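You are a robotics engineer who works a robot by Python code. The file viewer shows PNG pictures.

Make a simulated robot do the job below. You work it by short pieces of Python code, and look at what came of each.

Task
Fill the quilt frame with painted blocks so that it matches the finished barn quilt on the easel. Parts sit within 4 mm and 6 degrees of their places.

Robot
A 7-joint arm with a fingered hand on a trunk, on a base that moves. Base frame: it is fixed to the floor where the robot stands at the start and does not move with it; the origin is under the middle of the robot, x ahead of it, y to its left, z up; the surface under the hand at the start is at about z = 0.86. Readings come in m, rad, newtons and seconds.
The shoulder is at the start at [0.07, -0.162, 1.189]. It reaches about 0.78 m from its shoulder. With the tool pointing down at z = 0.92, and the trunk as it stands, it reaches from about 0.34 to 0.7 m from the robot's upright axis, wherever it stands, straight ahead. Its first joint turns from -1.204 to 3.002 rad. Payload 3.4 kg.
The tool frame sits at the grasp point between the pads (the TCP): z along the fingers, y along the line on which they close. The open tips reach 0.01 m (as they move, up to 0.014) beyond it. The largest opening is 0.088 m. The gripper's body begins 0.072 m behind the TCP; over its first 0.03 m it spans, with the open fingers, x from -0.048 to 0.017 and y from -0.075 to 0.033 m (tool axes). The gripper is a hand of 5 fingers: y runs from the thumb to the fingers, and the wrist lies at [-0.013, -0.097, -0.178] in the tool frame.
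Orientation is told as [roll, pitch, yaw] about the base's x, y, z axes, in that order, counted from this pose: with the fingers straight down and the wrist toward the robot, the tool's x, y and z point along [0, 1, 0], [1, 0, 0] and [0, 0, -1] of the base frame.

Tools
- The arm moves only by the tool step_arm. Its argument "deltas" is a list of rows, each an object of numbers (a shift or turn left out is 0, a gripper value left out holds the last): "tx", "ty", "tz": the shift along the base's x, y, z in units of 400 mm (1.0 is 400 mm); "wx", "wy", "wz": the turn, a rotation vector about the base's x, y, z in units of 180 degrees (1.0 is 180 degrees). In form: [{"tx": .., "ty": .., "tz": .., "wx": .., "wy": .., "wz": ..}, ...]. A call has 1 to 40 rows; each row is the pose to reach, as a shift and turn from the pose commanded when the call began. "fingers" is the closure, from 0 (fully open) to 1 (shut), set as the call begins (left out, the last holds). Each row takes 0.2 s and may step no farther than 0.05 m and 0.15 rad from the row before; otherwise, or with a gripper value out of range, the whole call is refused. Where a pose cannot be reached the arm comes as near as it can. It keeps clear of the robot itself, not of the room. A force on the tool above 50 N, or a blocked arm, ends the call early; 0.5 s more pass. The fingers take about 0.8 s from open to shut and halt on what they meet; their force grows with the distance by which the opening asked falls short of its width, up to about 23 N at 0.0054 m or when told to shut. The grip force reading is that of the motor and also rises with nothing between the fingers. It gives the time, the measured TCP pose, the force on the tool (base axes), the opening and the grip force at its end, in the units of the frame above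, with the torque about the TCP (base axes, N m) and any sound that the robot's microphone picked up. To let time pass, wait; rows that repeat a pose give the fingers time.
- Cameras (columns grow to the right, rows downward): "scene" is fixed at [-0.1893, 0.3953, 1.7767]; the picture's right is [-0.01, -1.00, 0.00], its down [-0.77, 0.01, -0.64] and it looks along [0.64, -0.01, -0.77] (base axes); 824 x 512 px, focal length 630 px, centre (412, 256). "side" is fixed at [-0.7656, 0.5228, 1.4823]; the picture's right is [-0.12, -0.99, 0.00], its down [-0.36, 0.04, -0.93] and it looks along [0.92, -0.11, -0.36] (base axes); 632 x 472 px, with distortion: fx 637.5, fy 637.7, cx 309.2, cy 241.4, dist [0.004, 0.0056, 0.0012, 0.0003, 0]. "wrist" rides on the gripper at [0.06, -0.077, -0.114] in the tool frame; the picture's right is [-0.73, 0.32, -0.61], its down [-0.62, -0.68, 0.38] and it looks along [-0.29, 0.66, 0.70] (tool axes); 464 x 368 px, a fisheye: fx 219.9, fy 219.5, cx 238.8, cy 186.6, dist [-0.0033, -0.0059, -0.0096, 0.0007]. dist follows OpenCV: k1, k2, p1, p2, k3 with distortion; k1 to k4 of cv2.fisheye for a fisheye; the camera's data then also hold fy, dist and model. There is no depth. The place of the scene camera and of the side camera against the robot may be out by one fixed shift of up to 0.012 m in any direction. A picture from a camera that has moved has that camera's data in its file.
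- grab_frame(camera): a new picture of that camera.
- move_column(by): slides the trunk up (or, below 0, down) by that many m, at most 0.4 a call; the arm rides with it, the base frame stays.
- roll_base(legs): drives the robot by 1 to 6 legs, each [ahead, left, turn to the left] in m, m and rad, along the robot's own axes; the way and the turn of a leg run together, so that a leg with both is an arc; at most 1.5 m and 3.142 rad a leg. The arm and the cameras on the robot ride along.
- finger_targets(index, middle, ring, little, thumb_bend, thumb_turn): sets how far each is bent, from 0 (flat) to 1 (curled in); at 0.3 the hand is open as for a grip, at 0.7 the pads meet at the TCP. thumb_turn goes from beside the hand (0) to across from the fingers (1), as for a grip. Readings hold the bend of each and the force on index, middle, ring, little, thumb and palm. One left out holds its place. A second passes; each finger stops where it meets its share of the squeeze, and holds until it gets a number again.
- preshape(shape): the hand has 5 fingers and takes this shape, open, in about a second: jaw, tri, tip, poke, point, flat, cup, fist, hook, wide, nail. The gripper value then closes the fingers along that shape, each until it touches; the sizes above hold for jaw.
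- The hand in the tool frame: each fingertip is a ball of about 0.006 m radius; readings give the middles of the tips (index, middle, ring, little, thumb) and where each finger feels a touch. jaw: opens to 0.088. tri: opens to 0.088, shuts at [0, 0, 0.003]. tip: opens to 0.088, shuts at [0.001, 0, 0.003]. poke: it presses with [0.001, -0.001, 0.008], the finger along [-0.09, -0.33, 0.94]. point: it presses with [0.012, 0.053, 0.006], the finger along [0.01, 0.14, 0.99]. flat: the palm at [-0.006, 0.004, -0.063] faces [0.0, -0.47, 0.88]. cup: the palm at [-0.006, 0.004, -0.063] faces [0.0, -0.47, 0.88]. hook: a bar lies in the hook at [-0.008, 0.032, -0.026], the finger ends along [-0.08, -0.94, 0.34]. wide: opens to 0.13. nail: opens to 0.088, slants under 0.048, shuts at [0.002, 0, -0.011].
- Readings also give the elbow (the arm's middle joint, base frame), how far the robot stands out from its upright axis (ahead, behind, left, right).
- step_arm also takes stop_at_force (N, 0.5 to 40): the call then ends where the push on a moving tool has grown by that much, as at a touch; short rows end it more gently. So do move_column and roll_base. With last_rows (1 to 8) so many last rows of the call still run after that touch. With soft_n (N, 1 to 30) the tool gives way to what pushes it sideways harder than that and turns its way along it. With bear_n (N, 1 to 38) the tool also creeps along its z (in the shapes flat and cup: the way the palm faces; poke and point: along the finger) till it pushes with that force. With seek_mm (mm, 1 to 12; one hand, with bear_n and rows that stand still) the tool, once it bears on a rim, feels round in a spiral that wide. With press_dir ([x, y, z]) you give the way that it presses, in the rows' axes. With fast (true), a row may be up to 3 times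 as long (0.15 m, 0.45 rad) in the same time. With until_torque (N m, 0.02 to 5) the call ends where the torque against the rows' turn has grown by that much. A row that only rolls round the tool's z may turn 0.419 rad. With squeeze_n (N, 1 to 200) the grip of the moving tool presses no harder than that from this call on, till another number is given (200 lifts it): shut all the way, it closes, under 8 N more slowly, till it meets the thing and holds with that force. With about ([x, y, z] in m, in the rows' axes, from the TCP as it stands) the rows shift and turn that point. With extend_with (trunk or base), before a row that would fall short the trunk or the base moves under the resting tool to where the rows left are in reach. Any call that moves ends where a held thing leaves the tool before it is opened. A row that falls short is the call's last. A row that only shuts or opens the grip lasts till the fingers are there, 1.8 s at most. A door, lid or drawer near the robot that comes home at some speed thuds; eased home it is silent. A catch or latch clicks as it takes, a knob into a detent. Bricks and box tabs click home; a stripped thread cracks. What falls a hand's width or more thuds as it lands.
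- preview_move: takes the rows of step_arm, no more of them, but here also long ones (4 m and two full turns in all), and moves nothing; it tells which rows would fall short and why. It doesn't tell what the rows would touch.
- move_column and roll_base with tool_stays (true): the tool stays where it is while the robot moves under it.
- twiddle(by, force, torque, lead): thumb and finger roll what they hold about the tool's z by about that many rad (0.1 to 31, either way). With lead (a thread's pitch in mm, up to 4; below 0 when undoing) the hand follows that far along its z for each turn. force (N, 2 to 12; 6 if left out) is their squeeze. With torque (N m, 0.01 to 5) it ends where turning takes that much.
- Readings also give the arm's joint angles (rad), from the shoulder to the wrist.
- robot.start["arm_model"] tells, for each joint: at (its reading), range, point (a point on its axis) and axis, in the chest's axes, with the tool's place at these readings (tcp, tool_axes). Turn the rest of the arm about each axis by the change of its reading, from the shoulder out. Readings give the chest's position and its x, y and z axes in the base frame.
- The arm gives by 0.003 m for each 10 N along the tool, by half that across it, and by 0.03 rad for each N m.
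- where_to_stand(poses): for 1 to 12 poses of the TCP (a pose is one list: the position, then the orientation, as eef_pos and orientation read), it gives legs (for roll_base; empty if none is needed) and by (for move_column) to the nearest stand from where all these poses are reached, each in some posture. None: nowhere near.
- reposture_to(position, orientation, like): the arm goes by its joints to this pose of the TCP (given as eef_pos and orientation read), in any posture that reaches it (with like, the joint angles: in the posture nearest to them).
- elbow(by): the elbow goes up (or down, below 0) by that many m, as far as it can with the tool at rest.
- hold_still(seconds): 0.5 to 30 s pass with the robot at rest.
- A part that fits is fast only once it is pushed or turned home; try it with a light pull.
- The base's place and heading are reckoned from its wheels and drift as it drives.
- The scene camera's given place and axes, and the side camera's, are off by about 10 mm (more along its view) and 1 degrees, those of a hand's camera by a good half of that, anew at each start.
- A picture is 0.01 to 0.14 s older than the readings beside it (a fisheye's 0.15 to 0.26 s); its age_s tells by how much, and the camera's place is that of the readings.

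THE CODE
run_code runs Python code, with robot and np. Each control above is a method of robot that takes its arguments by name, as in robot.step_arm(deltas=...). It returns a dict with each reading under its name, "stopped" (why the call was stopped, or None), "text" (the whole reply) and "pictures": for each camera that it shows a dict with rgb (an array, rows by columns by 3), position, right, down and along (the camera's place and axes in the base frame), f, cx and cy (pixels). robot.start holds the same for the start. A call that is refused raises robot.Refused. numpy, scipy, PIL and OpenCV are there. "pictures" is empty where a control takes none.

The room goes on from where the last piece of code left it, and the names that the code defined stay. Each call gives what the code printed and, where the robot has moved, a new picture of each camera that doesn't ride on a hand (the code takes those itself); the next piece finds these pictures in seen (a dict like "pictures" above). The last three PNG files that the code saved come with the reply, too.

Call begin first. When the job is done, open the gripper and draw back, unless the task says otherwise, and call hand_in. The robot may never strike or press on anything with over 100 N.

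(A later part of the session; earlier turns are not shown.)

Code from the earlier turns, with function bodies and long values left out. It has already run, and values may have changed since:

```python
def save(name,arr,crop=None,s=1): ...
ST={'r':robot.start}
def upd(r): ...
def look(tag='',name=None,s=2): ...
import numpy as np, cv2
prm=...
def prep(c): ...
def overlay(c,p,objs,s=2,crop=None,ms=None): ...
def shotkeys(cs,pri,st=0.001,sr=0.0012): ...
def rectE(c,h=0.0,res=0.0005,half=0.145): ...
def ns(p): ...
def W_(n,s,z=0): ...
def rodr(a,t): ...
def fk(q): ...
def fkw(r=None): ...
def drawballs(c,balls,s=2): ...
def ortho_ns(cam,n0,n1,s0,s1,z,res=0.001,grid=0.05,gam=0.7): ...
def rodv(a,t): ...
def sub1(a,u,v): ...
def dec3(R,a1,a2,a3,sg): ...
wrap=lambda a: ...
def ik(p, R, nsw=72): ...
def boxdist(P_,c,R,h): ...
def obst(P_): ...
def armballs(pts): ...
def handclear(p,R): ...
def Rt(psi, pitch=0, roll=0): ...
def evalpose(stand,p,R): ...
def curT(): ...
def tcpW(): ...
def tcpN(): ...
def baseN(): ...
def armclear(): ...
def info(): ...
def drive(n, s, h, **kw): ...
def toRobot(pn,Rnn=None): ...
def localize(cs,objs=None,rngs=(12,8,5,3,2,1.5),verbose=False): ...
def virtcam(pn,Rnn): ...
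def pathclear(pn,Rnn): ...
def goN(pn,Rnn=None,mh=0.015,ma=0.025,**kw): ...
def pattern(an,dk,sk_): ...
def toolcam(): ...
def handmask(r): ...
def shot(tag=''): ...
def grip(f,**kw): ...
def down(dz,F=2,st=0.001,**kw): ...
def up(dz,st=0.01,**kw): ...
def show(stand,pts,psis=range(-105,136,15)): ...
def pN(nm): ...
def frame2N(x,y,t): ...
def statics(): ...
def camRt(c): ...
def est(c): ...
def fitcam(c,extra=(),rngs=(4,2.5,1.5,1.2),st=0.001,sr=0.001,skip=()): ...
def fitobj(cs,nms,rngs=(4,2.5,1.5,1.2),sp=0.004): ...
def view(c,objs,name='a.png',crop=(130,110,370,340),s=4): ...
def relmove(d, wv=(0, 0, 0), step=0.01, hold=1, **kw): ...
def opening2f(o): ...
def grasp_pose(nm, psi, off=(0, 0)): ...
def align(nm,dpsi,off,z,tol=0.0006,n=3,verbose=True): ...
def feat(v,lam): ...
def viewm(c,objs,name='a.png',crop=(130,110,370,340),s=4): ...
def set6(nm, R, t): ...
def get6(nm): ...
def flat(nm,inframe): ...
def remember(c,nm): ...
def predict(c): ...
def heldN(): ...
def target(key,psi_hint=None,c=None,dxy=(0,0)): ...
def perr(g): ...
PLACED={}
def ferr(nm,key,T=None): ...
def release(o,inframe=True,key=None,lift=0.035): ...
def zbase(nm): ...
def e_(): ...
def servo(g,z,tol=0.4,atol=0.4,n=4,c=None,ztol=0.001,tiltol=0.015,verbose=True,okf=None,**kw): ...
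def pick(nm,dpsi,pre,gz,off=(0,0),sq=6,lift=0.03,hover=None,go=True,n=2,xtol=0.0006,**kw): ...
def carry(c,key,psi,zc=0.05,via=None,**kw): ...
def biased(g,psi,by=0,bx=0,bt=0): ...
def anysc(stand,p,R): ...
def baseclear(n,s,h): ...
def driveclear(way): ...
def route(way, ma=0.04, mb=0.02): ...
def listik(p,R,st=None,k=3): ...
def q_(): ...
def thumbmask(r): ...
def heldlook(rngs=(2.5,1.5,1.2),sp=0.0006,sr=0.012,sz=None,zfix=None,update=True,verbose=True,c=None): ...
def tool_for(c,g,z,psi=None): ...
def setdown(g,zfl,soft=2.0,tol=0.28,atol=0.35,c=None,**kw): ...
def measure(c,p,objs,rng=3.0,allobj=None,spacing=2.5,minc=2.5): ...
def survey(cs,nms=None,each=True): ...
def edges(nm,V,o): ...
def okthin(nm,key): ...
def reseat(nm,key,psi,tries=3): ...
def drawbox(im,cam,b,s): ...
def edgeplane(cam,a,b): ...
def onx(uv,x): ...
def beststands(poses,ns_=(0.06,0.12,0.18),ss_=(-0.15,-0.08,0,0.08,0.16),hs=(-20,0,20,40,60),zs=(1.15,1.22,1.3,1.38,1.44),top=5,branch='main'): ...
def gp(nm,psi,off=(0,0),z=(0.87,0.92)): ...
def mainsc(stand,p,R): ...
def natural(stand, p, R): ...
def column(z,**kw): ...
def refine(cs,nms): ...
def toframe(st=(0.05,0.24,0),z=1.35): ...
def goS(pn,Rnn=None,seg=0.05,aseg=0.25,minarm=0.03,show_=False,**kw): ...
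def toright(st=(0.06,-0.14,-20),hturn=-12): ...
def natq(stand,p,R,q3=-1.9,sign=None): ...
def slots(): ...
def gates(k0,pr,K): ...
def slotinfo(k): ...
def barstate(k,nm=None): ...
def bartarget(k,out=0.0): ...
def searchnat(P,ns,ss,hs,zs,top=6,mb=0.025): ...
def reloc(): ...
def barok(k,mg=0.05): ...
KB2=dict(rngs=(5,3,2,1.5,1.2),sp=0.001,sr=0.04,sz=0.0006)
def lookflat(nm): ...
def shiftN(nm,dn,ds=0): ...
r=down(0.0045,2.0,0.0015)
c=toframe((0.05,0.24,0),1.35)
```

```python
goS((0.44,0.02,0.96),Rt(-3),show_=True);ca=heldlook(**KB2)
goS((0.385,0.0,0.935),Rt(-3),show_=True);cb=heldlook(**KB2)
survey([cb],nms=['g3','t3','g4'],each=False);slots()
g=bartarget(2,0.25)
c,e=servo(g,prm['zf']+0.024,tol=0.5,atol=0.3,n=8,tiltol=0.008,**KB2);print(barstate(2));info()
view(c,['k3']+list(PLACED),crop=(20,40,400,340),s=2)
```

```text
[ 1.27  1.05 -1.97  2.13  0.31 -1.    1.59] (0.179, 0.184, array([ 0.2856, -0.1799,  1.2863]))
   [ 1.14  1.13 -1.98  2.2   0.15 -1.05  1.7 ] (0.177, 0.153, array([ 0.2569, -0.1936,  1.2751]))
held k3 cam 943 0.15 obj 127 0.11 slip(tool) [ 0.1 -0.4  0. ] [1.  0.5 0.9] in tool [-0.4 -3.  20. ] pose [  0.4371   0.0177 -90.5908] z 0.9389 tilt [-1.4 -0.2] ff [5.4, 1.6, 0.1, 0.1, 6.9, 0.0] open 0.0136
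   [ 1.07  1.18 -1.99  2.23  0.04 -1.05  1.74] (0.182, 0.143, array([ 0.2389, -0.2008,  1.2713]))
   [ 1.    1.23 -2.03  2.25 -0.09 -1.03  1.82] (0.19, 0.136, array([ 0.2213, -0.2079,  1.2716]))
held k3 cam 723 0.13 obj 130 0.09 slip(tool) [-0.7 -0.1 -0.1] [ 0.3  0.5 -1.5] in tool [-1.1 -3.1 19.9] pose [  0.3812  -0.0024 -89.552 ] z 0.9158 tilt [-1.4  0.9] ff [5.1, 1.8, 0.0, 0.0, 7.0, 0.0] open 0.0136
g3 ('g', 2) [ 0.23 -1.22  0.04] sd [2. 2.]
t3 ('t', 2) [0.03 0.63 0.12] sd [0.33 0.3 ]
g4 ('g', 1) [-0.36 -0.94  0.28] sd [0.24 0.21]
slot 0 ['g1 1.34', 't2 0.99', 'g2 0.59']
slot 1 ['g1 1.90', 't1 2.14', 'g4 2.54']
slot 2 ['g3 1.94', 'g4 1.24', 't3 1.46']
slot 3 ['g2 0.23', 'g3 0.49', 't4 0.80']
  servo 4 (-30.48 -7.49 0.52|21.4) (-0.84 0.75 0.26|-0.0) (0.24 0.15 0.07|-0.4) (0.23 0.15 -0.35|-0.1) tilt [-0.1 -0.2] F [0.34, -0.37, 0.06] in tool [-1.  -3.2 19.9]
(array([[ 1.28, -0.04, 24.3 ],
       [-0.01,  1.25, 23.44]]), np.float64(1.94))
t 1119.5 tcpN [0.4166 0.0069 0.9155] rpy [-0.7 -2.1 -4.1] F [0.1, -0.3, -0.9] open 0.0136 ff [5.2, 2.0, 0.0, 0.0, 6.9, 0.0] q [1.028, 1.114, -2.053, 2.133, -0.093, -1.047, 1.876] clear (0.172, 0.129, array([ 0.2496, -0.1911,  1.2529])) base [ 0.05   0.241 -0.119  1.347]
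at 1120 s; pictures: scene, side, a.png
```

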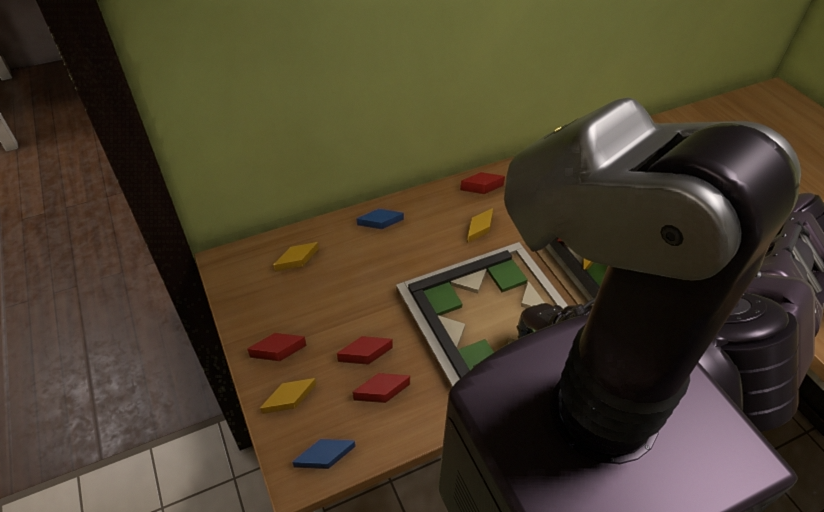

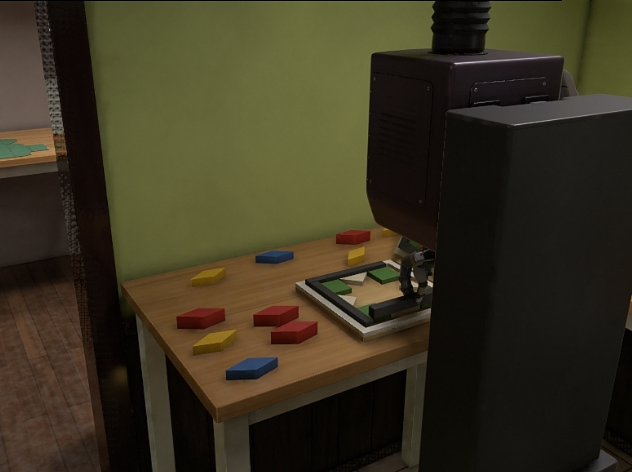

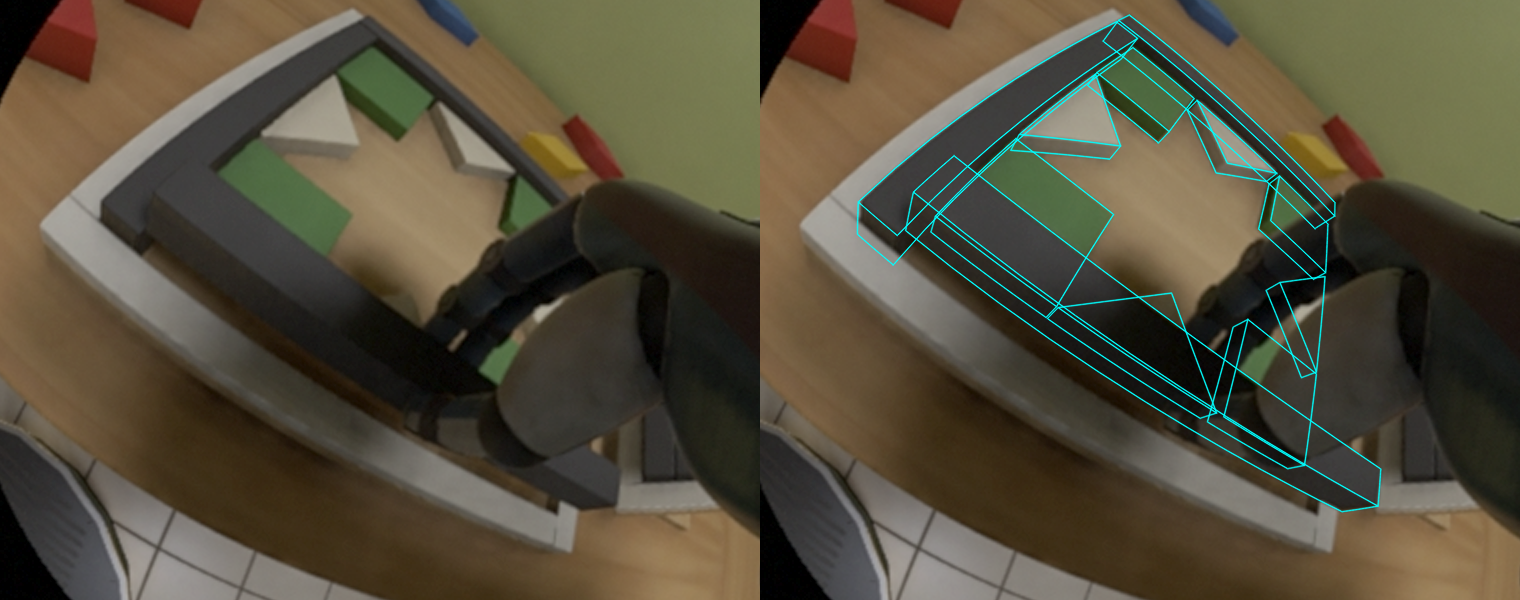

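```python
def barok(k,mi=0.05,mr=-0.35,e0=1.0,e1=2.9):
    b,eg=barstate(k);return b[:,0].min()>mi and b[:,1].min()>mr and e0<eg<e1
def bs(k):
    b,eg=barstate(k);print('   ends [inner,rim,z]',b.tolist(),'endgap',eg,'ff',ST['r']['finger forces'])
g=bartarget(2,0.3)
c,e=servo(g,prm['zf']+0.0130,n=16,tiltol=0.006,ztol=0.0007,okf=lambda:barok(2,0.45,-0.3),**KB2);bs(2)
r=down(0.003,2.0,0.0015);print(r['stopped']);c=heldlook(**KB2);bs(2)
```

```text
servo 2 (0.29 0.12 -0.38|10.8) (-0.16 0.25 0.00|-0.2) tilt [-0.  -0.3] F [0.05, -0.2, -0.62] in tool [-1. -3. 20.]
   ends [inner,rim,z] [[1.08, 0.16, 13.38], [1.08, 0.15, 12.31]] endgap 2.1 ff [5.0, 1.9, 0.0, 0.0, 7.0, 0.0]
None
held k3 cam 825 0.13 obj 116 0.14 slip(tool) [-0.5 -0.4 -0.4] [ 0.4  0.5 -0.5] in tool [-1.6 -3.4 19.7] pose [  0.4117   0.0052 -89.6272] z 0.8807 tilt [-0.4  0.1] ff [5.2, 1.8, 0.0, 0.1, 7.0, 0.0] open 0.0136
   ends [inner,rim,z] [[0.42, 0.82, 10.13], [1.95, -0.71, 10.4]] endgap 1.89 ff [5.2, 1.8, 0.0, 0.1, 7.0, 0.0]
at 1123 s; pictures: scene, side
```

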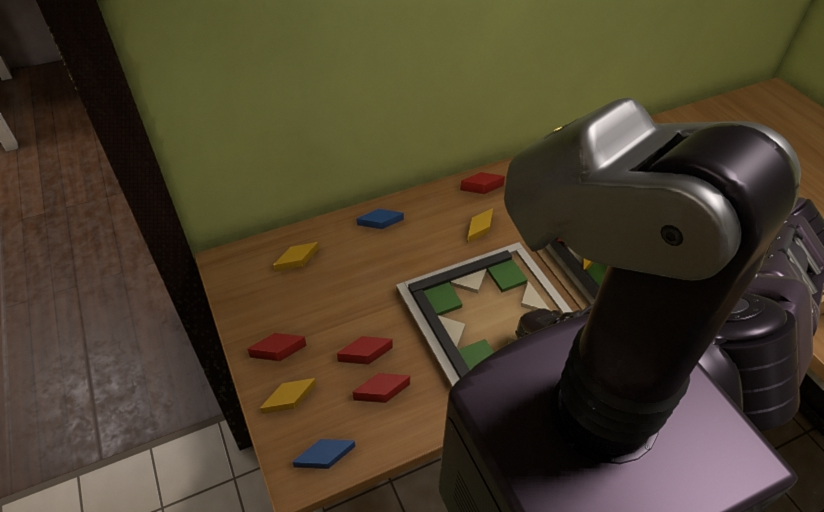

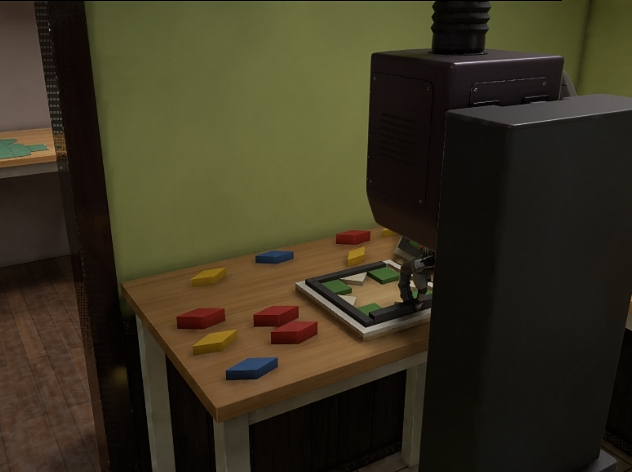

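```python
c=heldlook(**KB2);bs(2)
relmove([0.0002,0,-0.0005],[0,0,-0.004]);c=heldlook(**KB2);bs(2)
r=down(0.003,2.0,0.0015);print(r['stopped']);c=heldlook(**KB2);bs(2)
view(c,['k3'],crop=(80,90,350,320),s=3)
```

```text
held k3 cam 818 0.12 obj 115 0.17 slip(tool) [-0.3 -0.3 -0.3] [ 0.5  0.2 -0.2] in tool [-1.9 -3.7 19.4] pose [  0.4114   0.0048 -89.4259] z 0.881 tilt [-0.8  0.3] ff [5.0, 1.9, 0.1, 0.1, 7.1, 0.0] open 0.0136
   ends [inner,rim,z] [[0.31, 0.93, 9.97], [2.57, -1.33, 11.18]] endgap 1.47 ff [5.0, 1.9, 0.1, 0.1, 7.1, 0.0]
held k3 cam 817 0.12 obj 127 0.09 slip(tool) [0.7 0.1 0.2] [-0.5  0.4  0.3] in tool [-1.2 -3.6 19.6] pose [  0.411    0.0046 -89.6115] z 0.8803 tilt [-0.3  0.7] ff [5.5, 1.7, 0.0, 0.0, 7.2, 0.0] open 0.0129
   ends [inner,rim,z] [[1.06, 0.18, 8.55], [2.64, -1.4, 11.17]] endgap 1.34 ff [5.5, 1.7, 0.0, 0.0, 7.2, 0.0]
None
held k3 cam 805 0.13 obj 82 0.09 slip(tool) [ 0.  -0.1 -0.1] [-0.1  0.2 -0.2] in tool [-1.2 -3.7 19.5] pose [  0.4112   0.0052 -89.4006] z 0.8771 tilt [-0.1  0.9] ff [5.4, 1.8, 0.1, 0.1, 7.2, 0.0] open 0.0129
   ends [inner,rim,z] [[0.48, 0.76, 4.97], [2.84, -1.6, 8.38]] endgap 1.9 ff [5.4, 1.8, 0.1, 0.1, 7.2, 0.0]
at 1126 s; pictures: scene, side, a.png
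```

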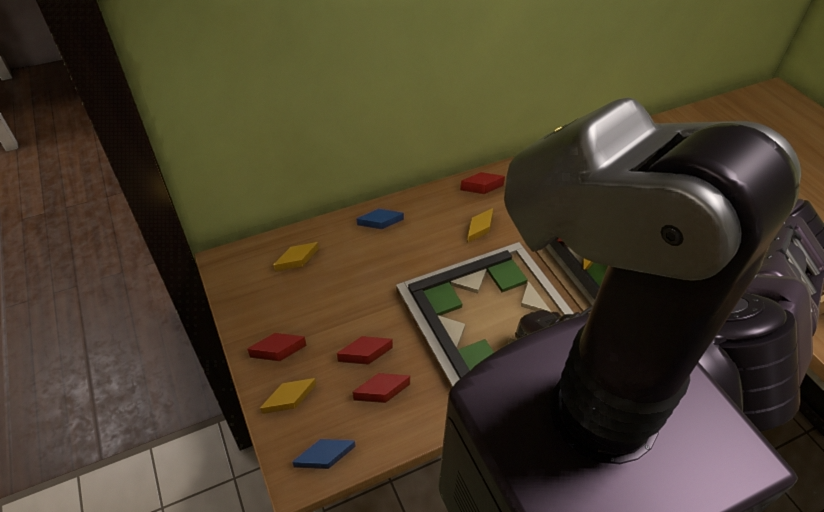

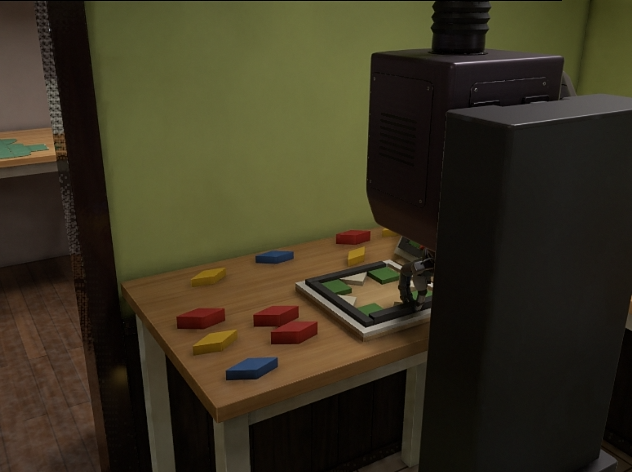

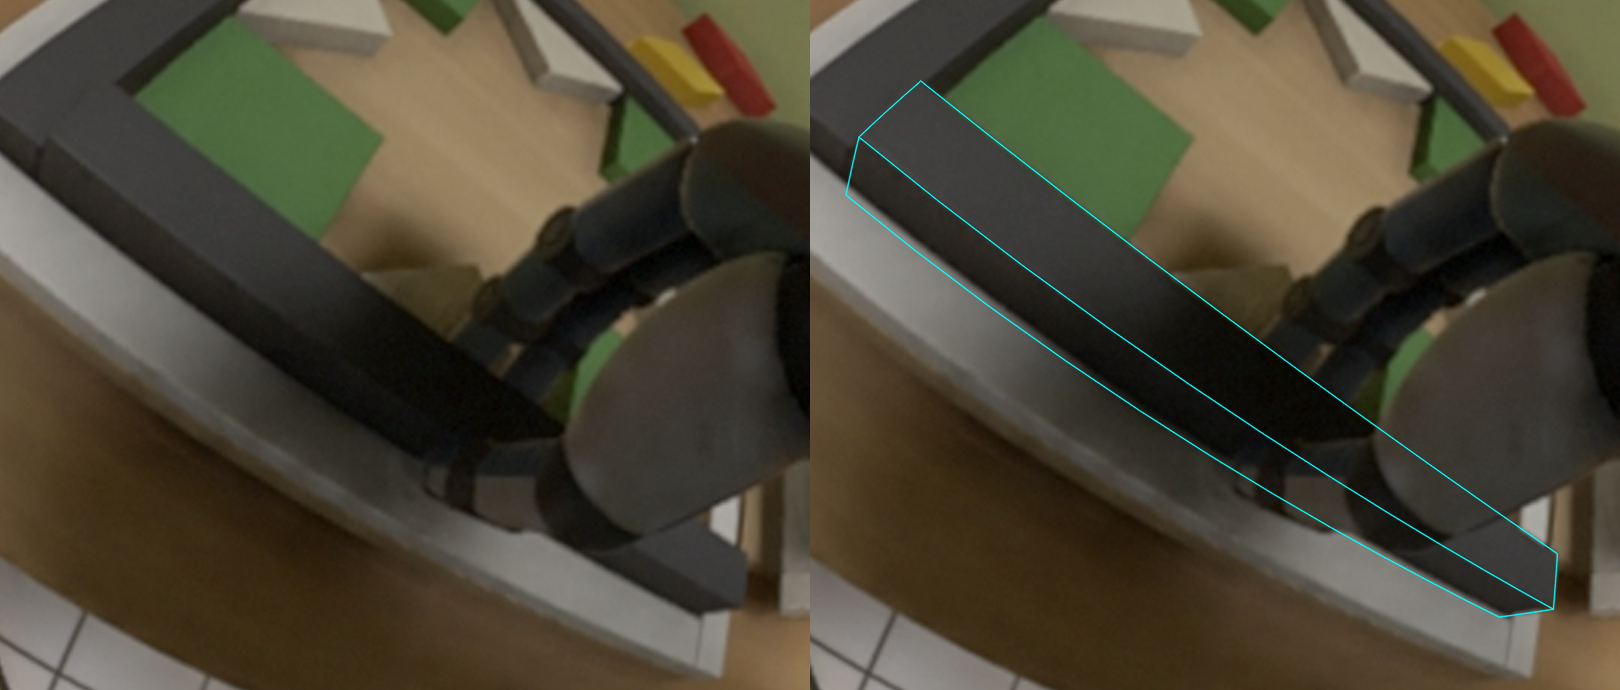

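```python
info()
r=down(0.0026,2.0,0.0013);print(r['stopped']);c=heldlook(**KB2);bs(2);info()
view(c,['k3'],crop=(80,90,350,320),s=3)
```

```text
t 1125.6 tcpN [0.4148 0.007  0.8983] rpy [-0.4 -2.1 -3.7] F [-0.1, 0.1, -1.8] open 0.0129 ff [5.4, 1.8, 0.1, 0.1, 7.2, 0.0] q [0.983, 1.084, -2.046, 2.072, -0.131, -1.019, 1.904] clear (0.169, 0.124, array([ 0.2522, -0.1863,  1.2429])) base [ 0.05   0.241 -0.119  1.347]
None
held k3 cam 816 0.17 obj 80 0.09 slip(tool) [0.2 0.  0.3] [0.5 1.1 0.2] in tool [-0.9 -3.6 19.8] pose [  0.4111   0.0053 -89.5785] z 0.8743 tilt [-0.6  2.2] ff [5.6, 1.7, 0.0, 0.0, 7.3, 0.0] open 0.0129
   ends [inner,rim,z] [[0.91, 0.33, -0.02], [2.58, -1.34, 7.91]] endgap 2.08 ff [5.6, 1.7, 0.0, 0.0, 7.3, 0.0]
t 1127.0 tcpN [0.4166 0.0078 0.8942] rpy [-0.4 -2.1 -3.7] F [-0.2, -0.7, 0.2] open 0.0129 ff [5.6, 1.7, 0.0, 0.0, 7.3, 0.0] q [0.977, 1.079, -2.046, 2.063, -0.136, -1.018, 1.909] clear (0.168, 0.123, array([ 0.2525, -0.1856,  1.2413])) base [ 0.05   0.241 -0.119  1.347]
at 1127 s; pictures: scene, side, a.png
```

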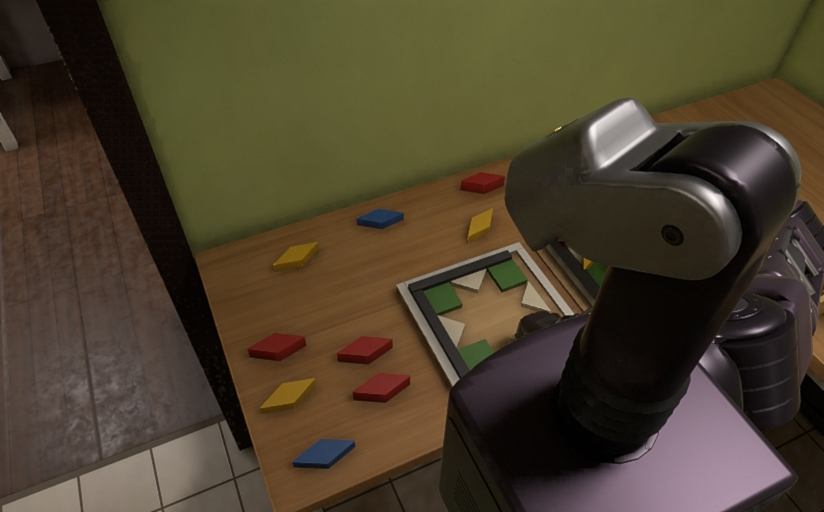

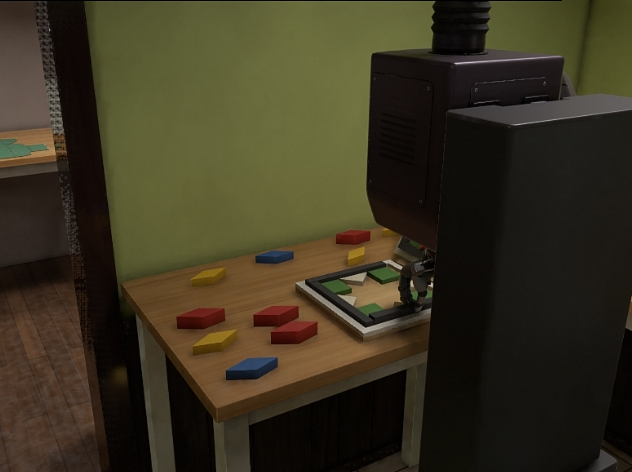

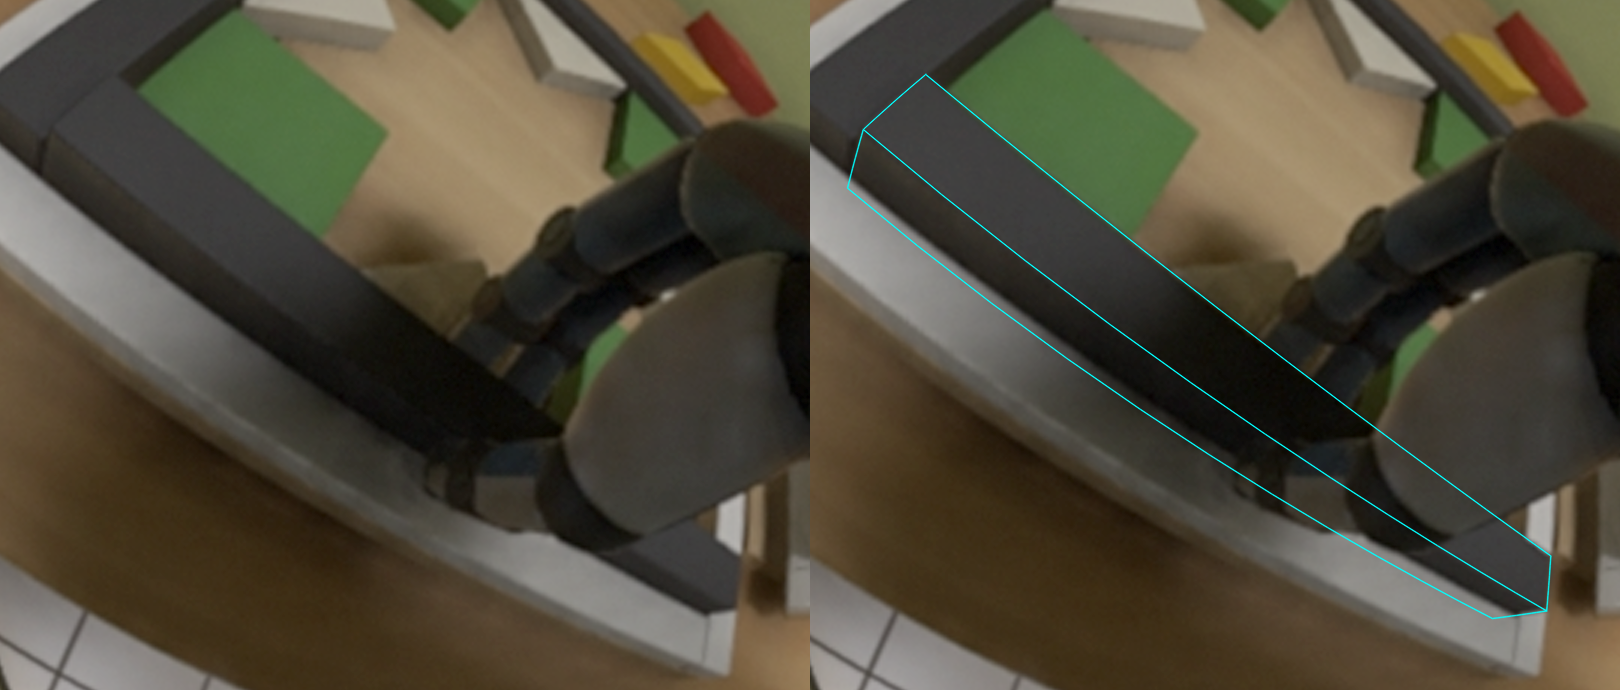

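```python
cr=(70,105,150,185)
a=overlay(c,prm,[],8,cr);b=overlay(c,prm,['Fi','k3','k2'],8,cr)
cr2=(265,245,345,325)
a2=overlay(c,prm,[],8,cr2);b2=overlay(c,prm,['Fi','k3'],8,cr2)
save('a.png',np.vstack([np.hstack([a,b]),np.hstack([a2,b2])]))
sd=robot.grab_frame(camera='side')['pictures']['side']['rgb']
save('b.png',(255*(sd/255.)**0.6),(300,250,440,345),9)
```

```text
at 1127 s; pictures: a.png, b.png
```

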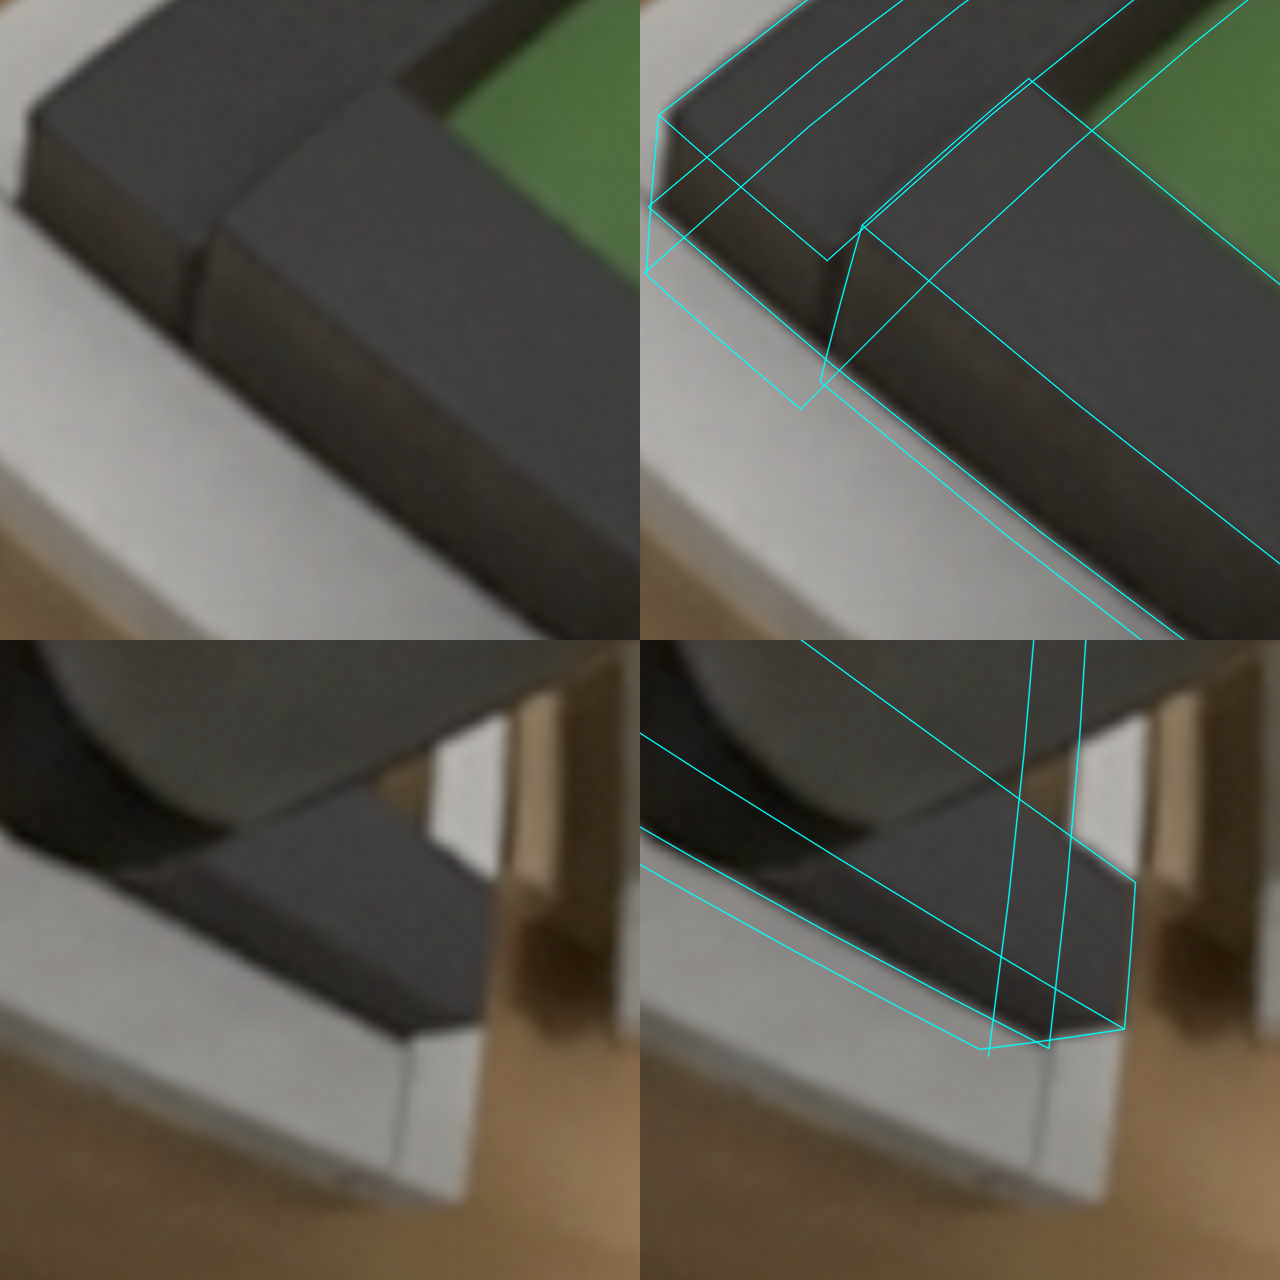

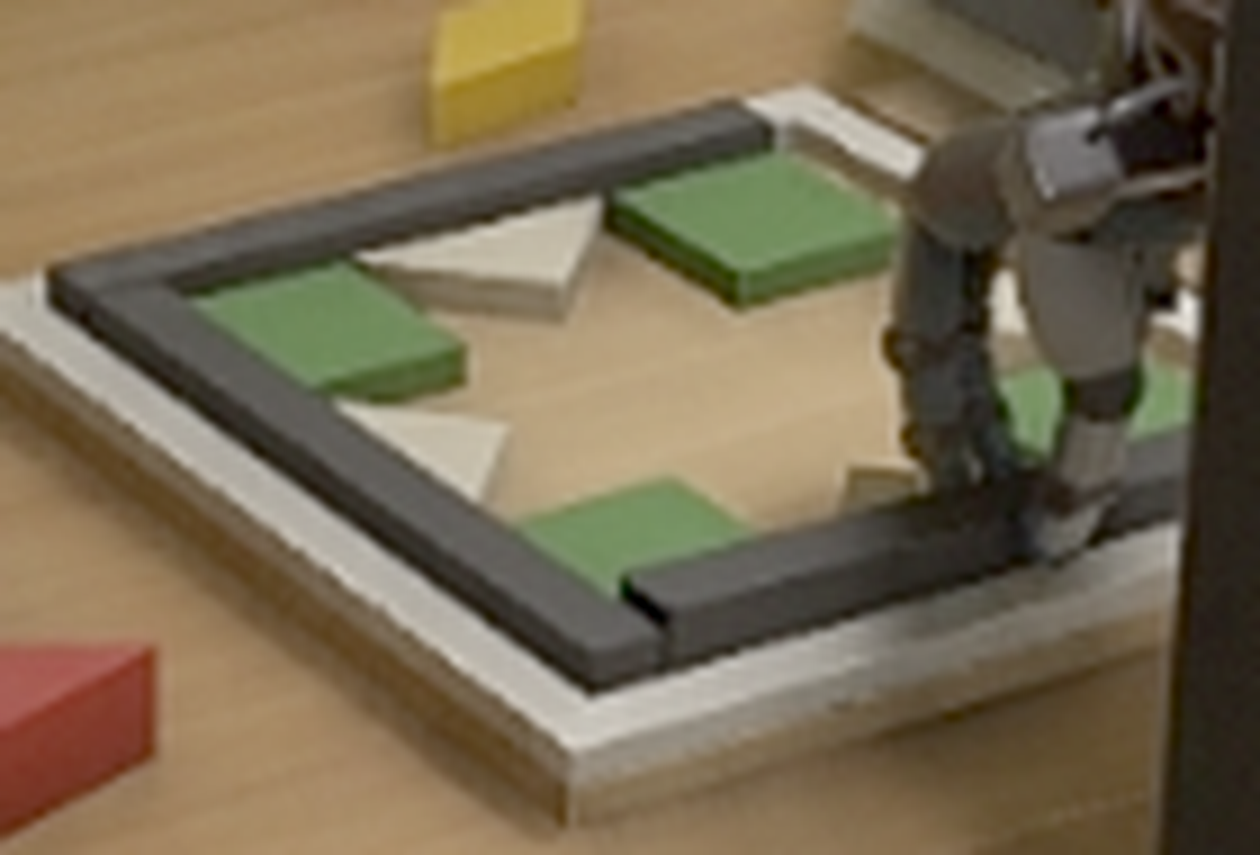

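```python
grip(1.0,squeeze_n=3.0);upd(robot.hold_still(seconds=0.6))
c=heldlook(**KB2);bs(2)
c2=release(0.027,key=('k',2));print(barstate(2,'k3'))
sd=robot.grab_frame(camera='side')['pictures']['side']['rgb']
save('b.png',(255*(sd/255.)**0.6),(300,250,440,345),9)
view(c2,list(PLACED),crop=(60,40,440,340),s=2)
```

```text
held k3 cam 837 0.16 obj 79 0.06 slip(tool) [-0.1 -0.2  0. ] [-0.9  0.1  0.1] in tool [-1.  -3.9 19.8] pose [  0.4112   0.0055 -89.6186] z 0.8742 tilt [0.4 2.1] ff [3.2, 0.7, 0.0, 0.1, 3.4, 0.0] open 0.0135
   ends [inner,rim,z] [[0.89, 0.35, -0.08], [2.48, -1.24, 7.76]] endgap 2.26 ff [3.2, 0.7, 0.0, 0.1, 3.4, 0.0]
  released ff [0.1, 0.1, 0.1, 0.0, 0.1, 0.0] open 0.0252
  shift on release [ 0.88  0.53 -0.56] after lift [ 0.86  0.57 -0.55] 84 0.08
  error [-0.28  0.98 -0.12]
(array([[1.04, 0.2 , 0.  ],
       [0.6 , 0.64, 0.  ]]), np.float64(2.8))
at 1133 s; pictures: scene, side, b.png, a.png
```

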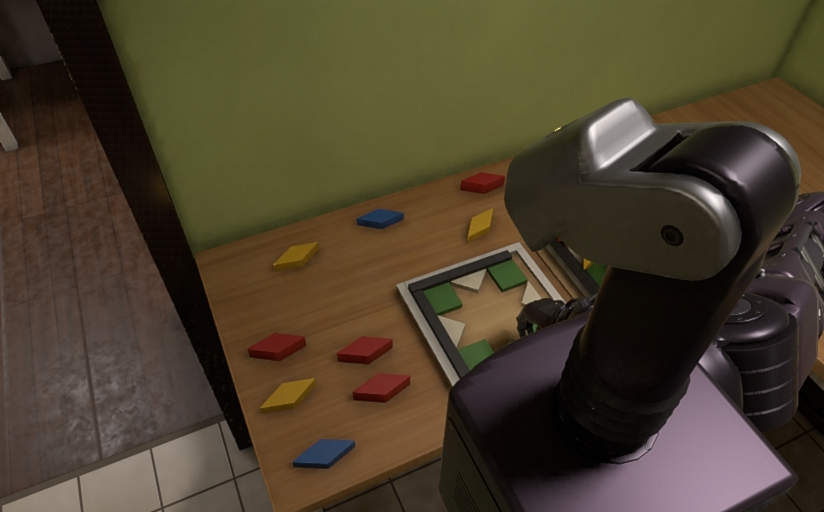

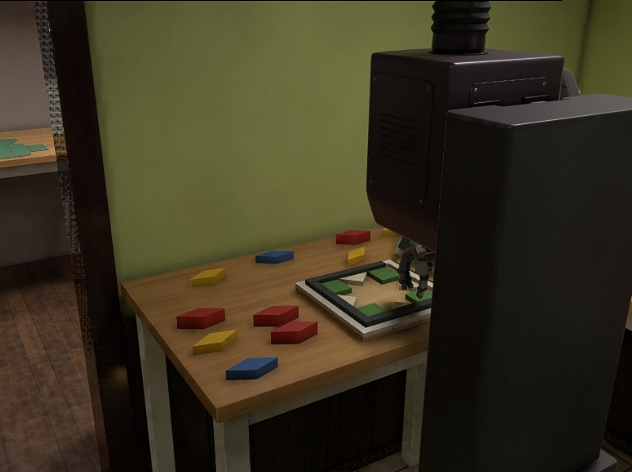

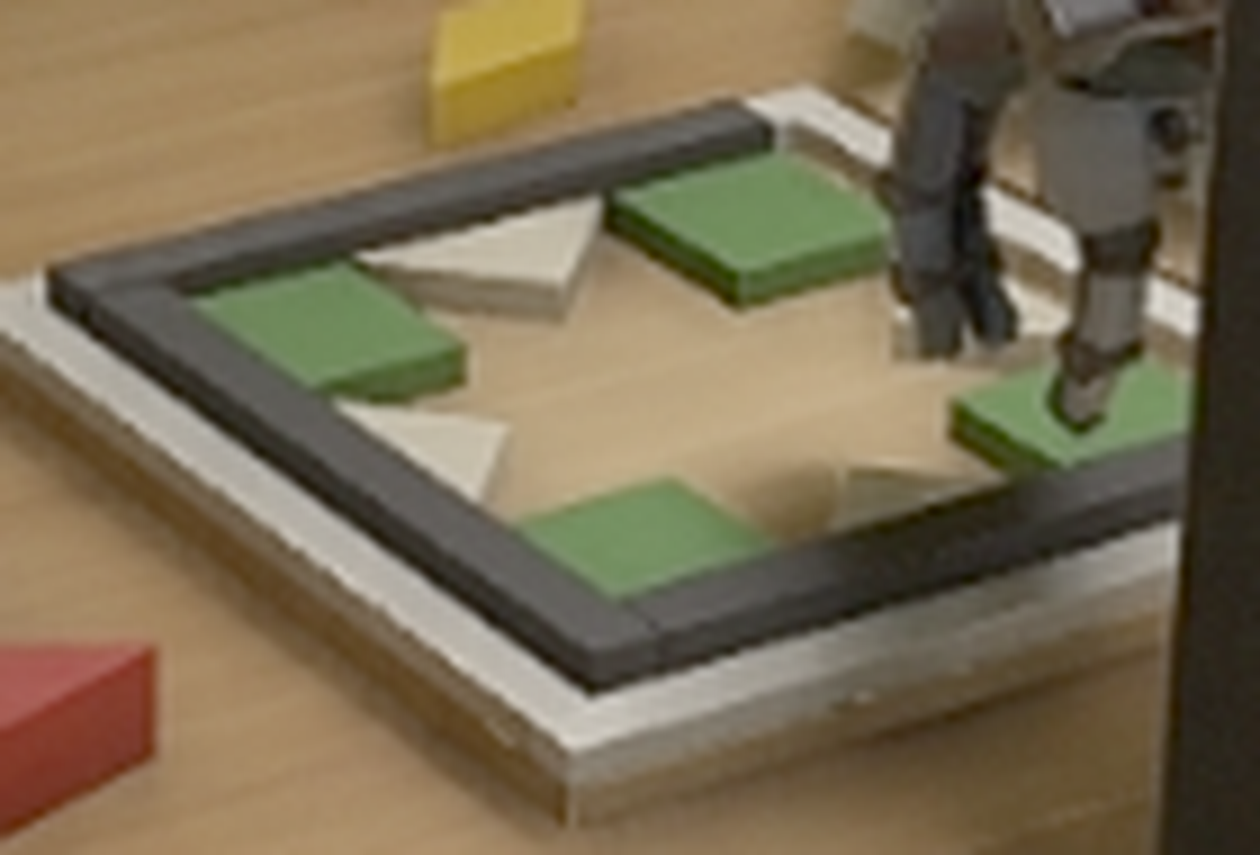

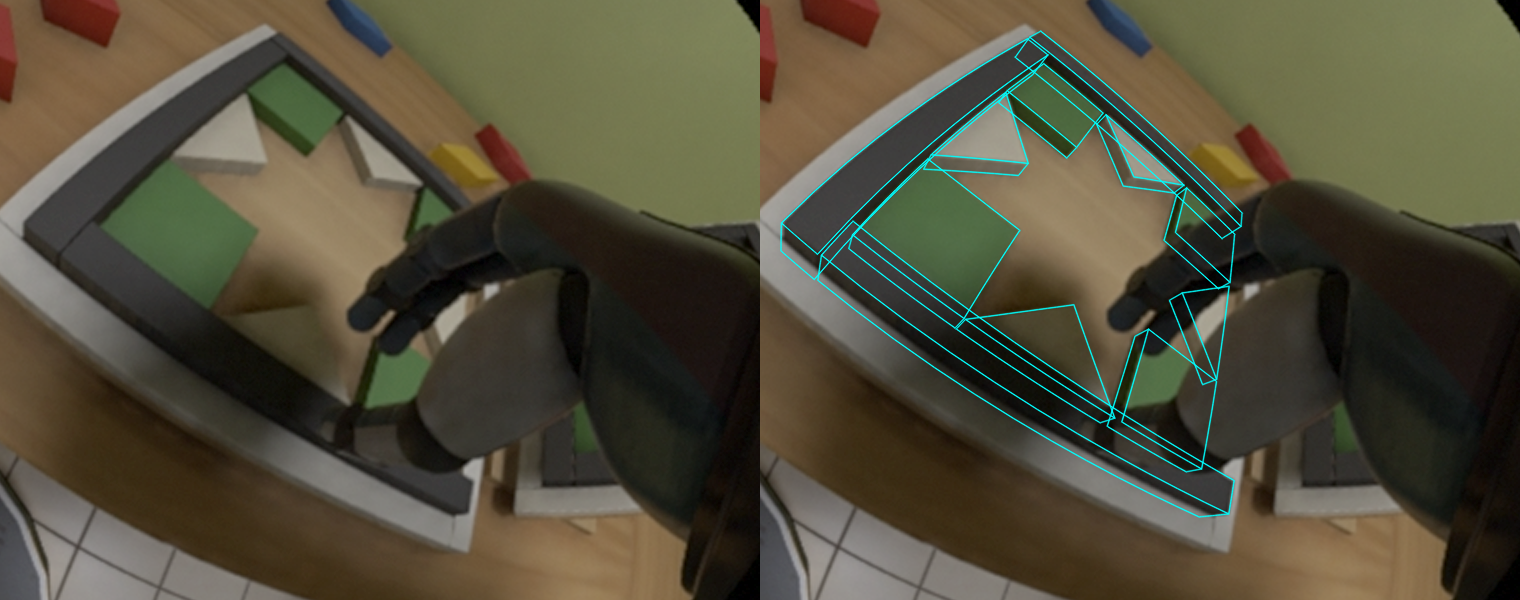

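```python
up(0.05,0.015)
c=toright((0.06,-0.13,-15))
route([(0.165,-0.13,-15)],mb=0.012)
c=reloc()
goS((0.68,-0.48,1.21),Rt(0),seg=0.06)
column(1.23);print(q_(),armclear())
c0=look('a')
goS((0.725,-0.43,0.93),Rt(3,0,12),show_=True)
c=look('b');refine([c0,c],['k4','y4']);info()
view(c,['k4','y4','r4'],crop=(20,40,400,340),s=2)
```

```text
route clearance 0.1 0.048 tcp z 1.217
   [ 1.67  1.16 -1.88  2.02  1.15 -0.79  0.61] (0.296, 0.175, array([ 0.1587, -0.6056,  1.4434]))
stand 59 [np.float64(0.0046), np.float64(0.0239), np.float64(0.0473)] med 0.134 n 217 inl 0.94
t 1147.8 tcpN [ 0.4779 -0.4602  1.2102] rpy [-0.3 -0.4  9.8] F [-0.2, 0.6, -1.1] open 0.0252 ff [0.1, 0.0, 0.0, 0.1, 0.1, 0.1] q [1.672, 1.164, -1.876, 2.018, 1.147, -0.791, 0.607] clear (0.298, 0.176, array([ 0.1568, -0.6075,  1.4434])) base [  0.056  -0.134 -14.73    1.437]
route clearance 0.175 0.044 tcp z 1.21
stand 60 [np.float64(0.0051), np.float64(0.0219), np.float64(0.0493)] med 0.116 n 180 inl 0.96
t 1150.2 tcpN [ 0.5873 -0.4604  1.2092] rpy [-0.2 -0.1  9.7] F [-0.7, -0.2, 0.7] open 0.0252 ff [0.1, 0.1, 0.0, 0.0, 0.1, 0.0] q [1.67, 1.162, -1.878, 2.016, 1.148, -0.791, 0.606] clear (0.294, 0.176, array([ 0.2651, -0.6056,  1.4432])) base [  0.165  -0.129 -14.789   1.438]
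   [ 1.63  0.9  -1.84  1.62  1.21 -0.79  0.65] (0.269, 0.171, array([ 0.3415, -0.5777,  1.4465]))
[ 1.65  0.9  -1.86  1.62  1.22 -0.78  0.65] (0.159, 0.096, array([ 0.3418, -0.5771,  1.2371]))
   [ 1.54  0.81 -1.83  1.48  1.33 -0.67  0.56] (0.144, 0.081, array([ 0.3646, -0.5635,  1.2147]))
   [ 1.42  0.7  -1.77  1.3   1.5  -0.58  0.39] (0.13, 0.07, array([ 0.388 , -0.5423,  1.1841]))
refine 0.12 {'k4': [0.3, -0.2, 0.0], 'y4': [0.3, 0.3, 0.1]}
t 1158.8 tcpN [ 0.7243 -0.4287  0.9292] rpy [12.1  0.   3.1] F [-0.1, -0.9, 0.1] open 0.0252 ff [0.0, 0.1, 0.0, 0.1, 0.1, 0.1] q [1.417, 0.705, -1.77, 1.297, 1.499, -0.578, 0.394] clear (0.129, 0.069, array([ 0.3883, -0.5414,  1.1841])) base [  0.164  -0.128 -14.681   1.229]
at 1159 s; pictures: scene, side, a.png
```

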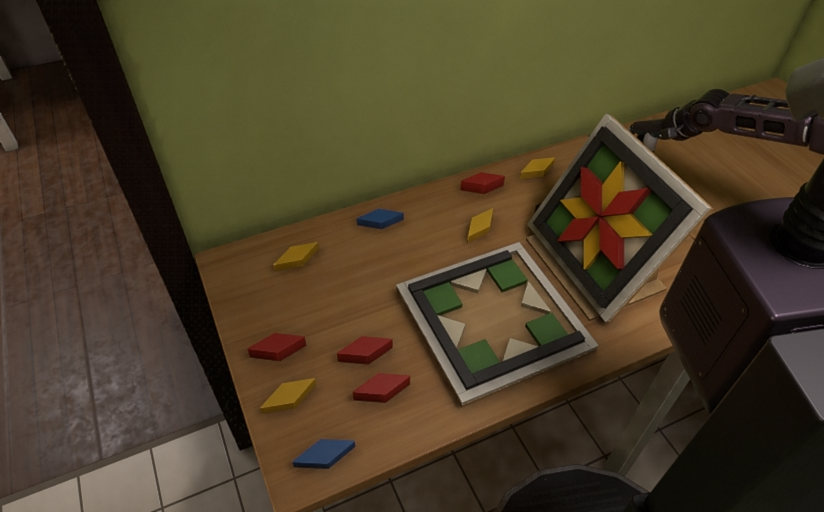

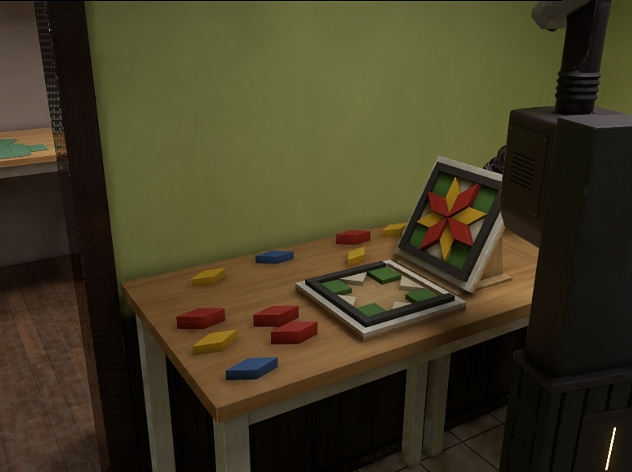

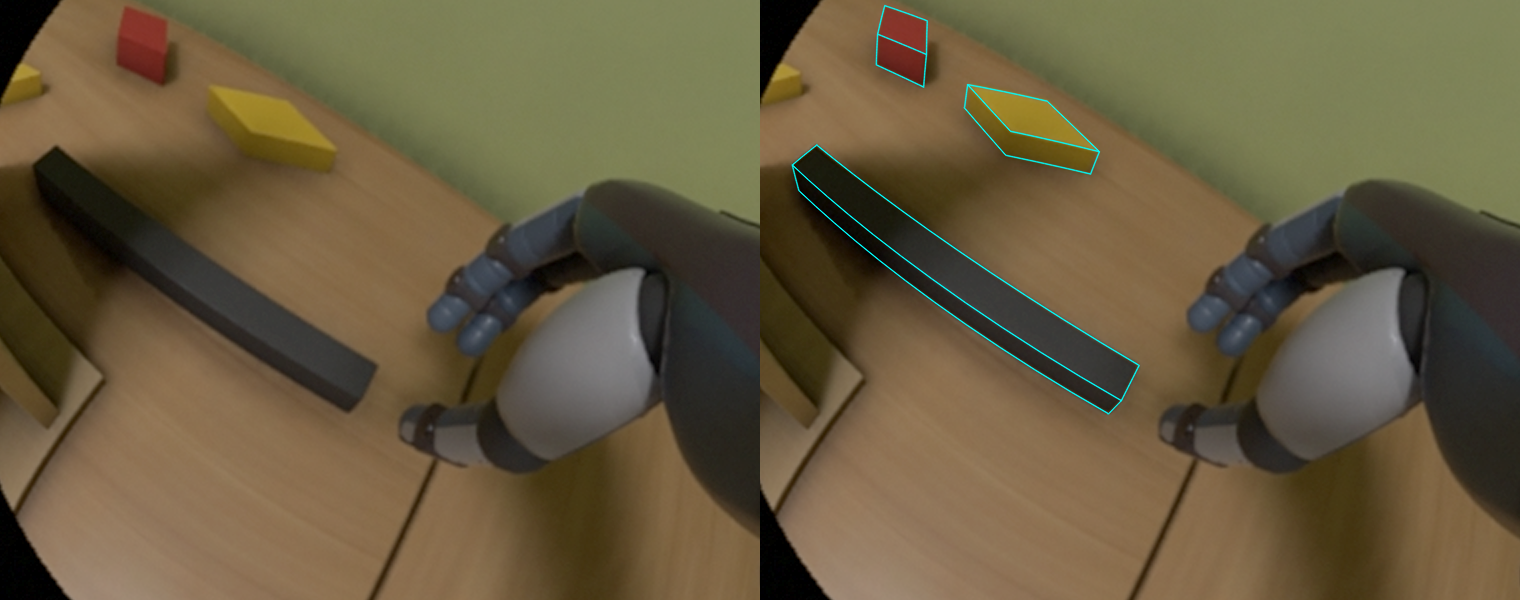

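```python
TILT=dict(pitch=0,roll=0)
def grasp_pose(nm,psi,off=(0,0)):
    p=pN(nm);R=Rt(psi);return np.array([p[0],p[1],0])+R[:,0]*off[0]+R[:,1]*off[1],Rt(psi,TILT['pitch'],TILT['roll'])
TILT['roll']=12
c=pick('k4',90,0.030,0.0185,off=(-0.090,0),sq=8,lift=0);info()
up(0.005,0.0025)
r=relmove([0.010,-0.125,0],step=0.006);print(r['stopped']);info()
c=heldlook(rngs=(9,7,5,3,2,1.5),sp=0.004,sr=0.05)
view(c,['k4','y4'],crop=(20,40,400,340),s=2)
```

```text
aligned [-0.8 -0.5  0.3] [0.5 0.  0.1]
  at grasp 2 [-0.4 -0.2  0.4] ff [0.1, 0.0, 0.1, 0.1, 0.0, 0.0]
  closed 0.0147 [3.6, 3.5, 0.0, 0.0, 7.0, 0.0] moved [ 0.1  0.2 -0.2] 154 0.27 touch [[0.0067, 0.0083, 0.0038], [-0.0074, 0.008, 0.003], None, None, [0.0004, -0.0111, 0.0014]]
t 1169.9 tcpN [ 0.7303 -0.3959  0.8762] rpy [11.5 -0.1  3.4] F [-0.1, 0.2, -0.6] open 0.0147 ff [3.6, 3.5, 0.0, 0.0, 7.0, 0.0] q [1.339, 0.602, -1.817, 1.23, 1.389, -0.483, 0.499] clear (0.095, 0.031, array([ 0.4072, -0.5169,  1.1577])) base [  0.164  -0.128 -14.681   1.227]
None
t 1175.2 tcpN [ 0.7401 -0.5226  0.8807] rpy [11.5 -0.1  3.5] F [0.4, 0.4, -1.2] open 0.0148 ff [3.8, 3.5, 0.0, 0.0, 7.2, 0.1] q [1.208, 0.579, -1.463, 0.686, 1.897, -0.71, -0.401] clear (0.101, 0.112, array([ 0.4051, -0.5096,  1.1319])) base [  0.164  -0.128 -14.681   1.227]
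held k4 cam 59 0.19 obj 195 0.06 slip(tool) [-1.1 -2.7 -0.3] [ 0.3 -1.2 -0.6] in tool [83.1 -3.1 36.2] pose [  0.7314  -0.4345 -86.0321] z 0.8613 tilt [-0.2 -1.2] ff [3.8, 3.5, 0.0, 0.1, 7.1, 0.1] open 0.0148
at 1176 s; pictures: scene, side, a.png
```

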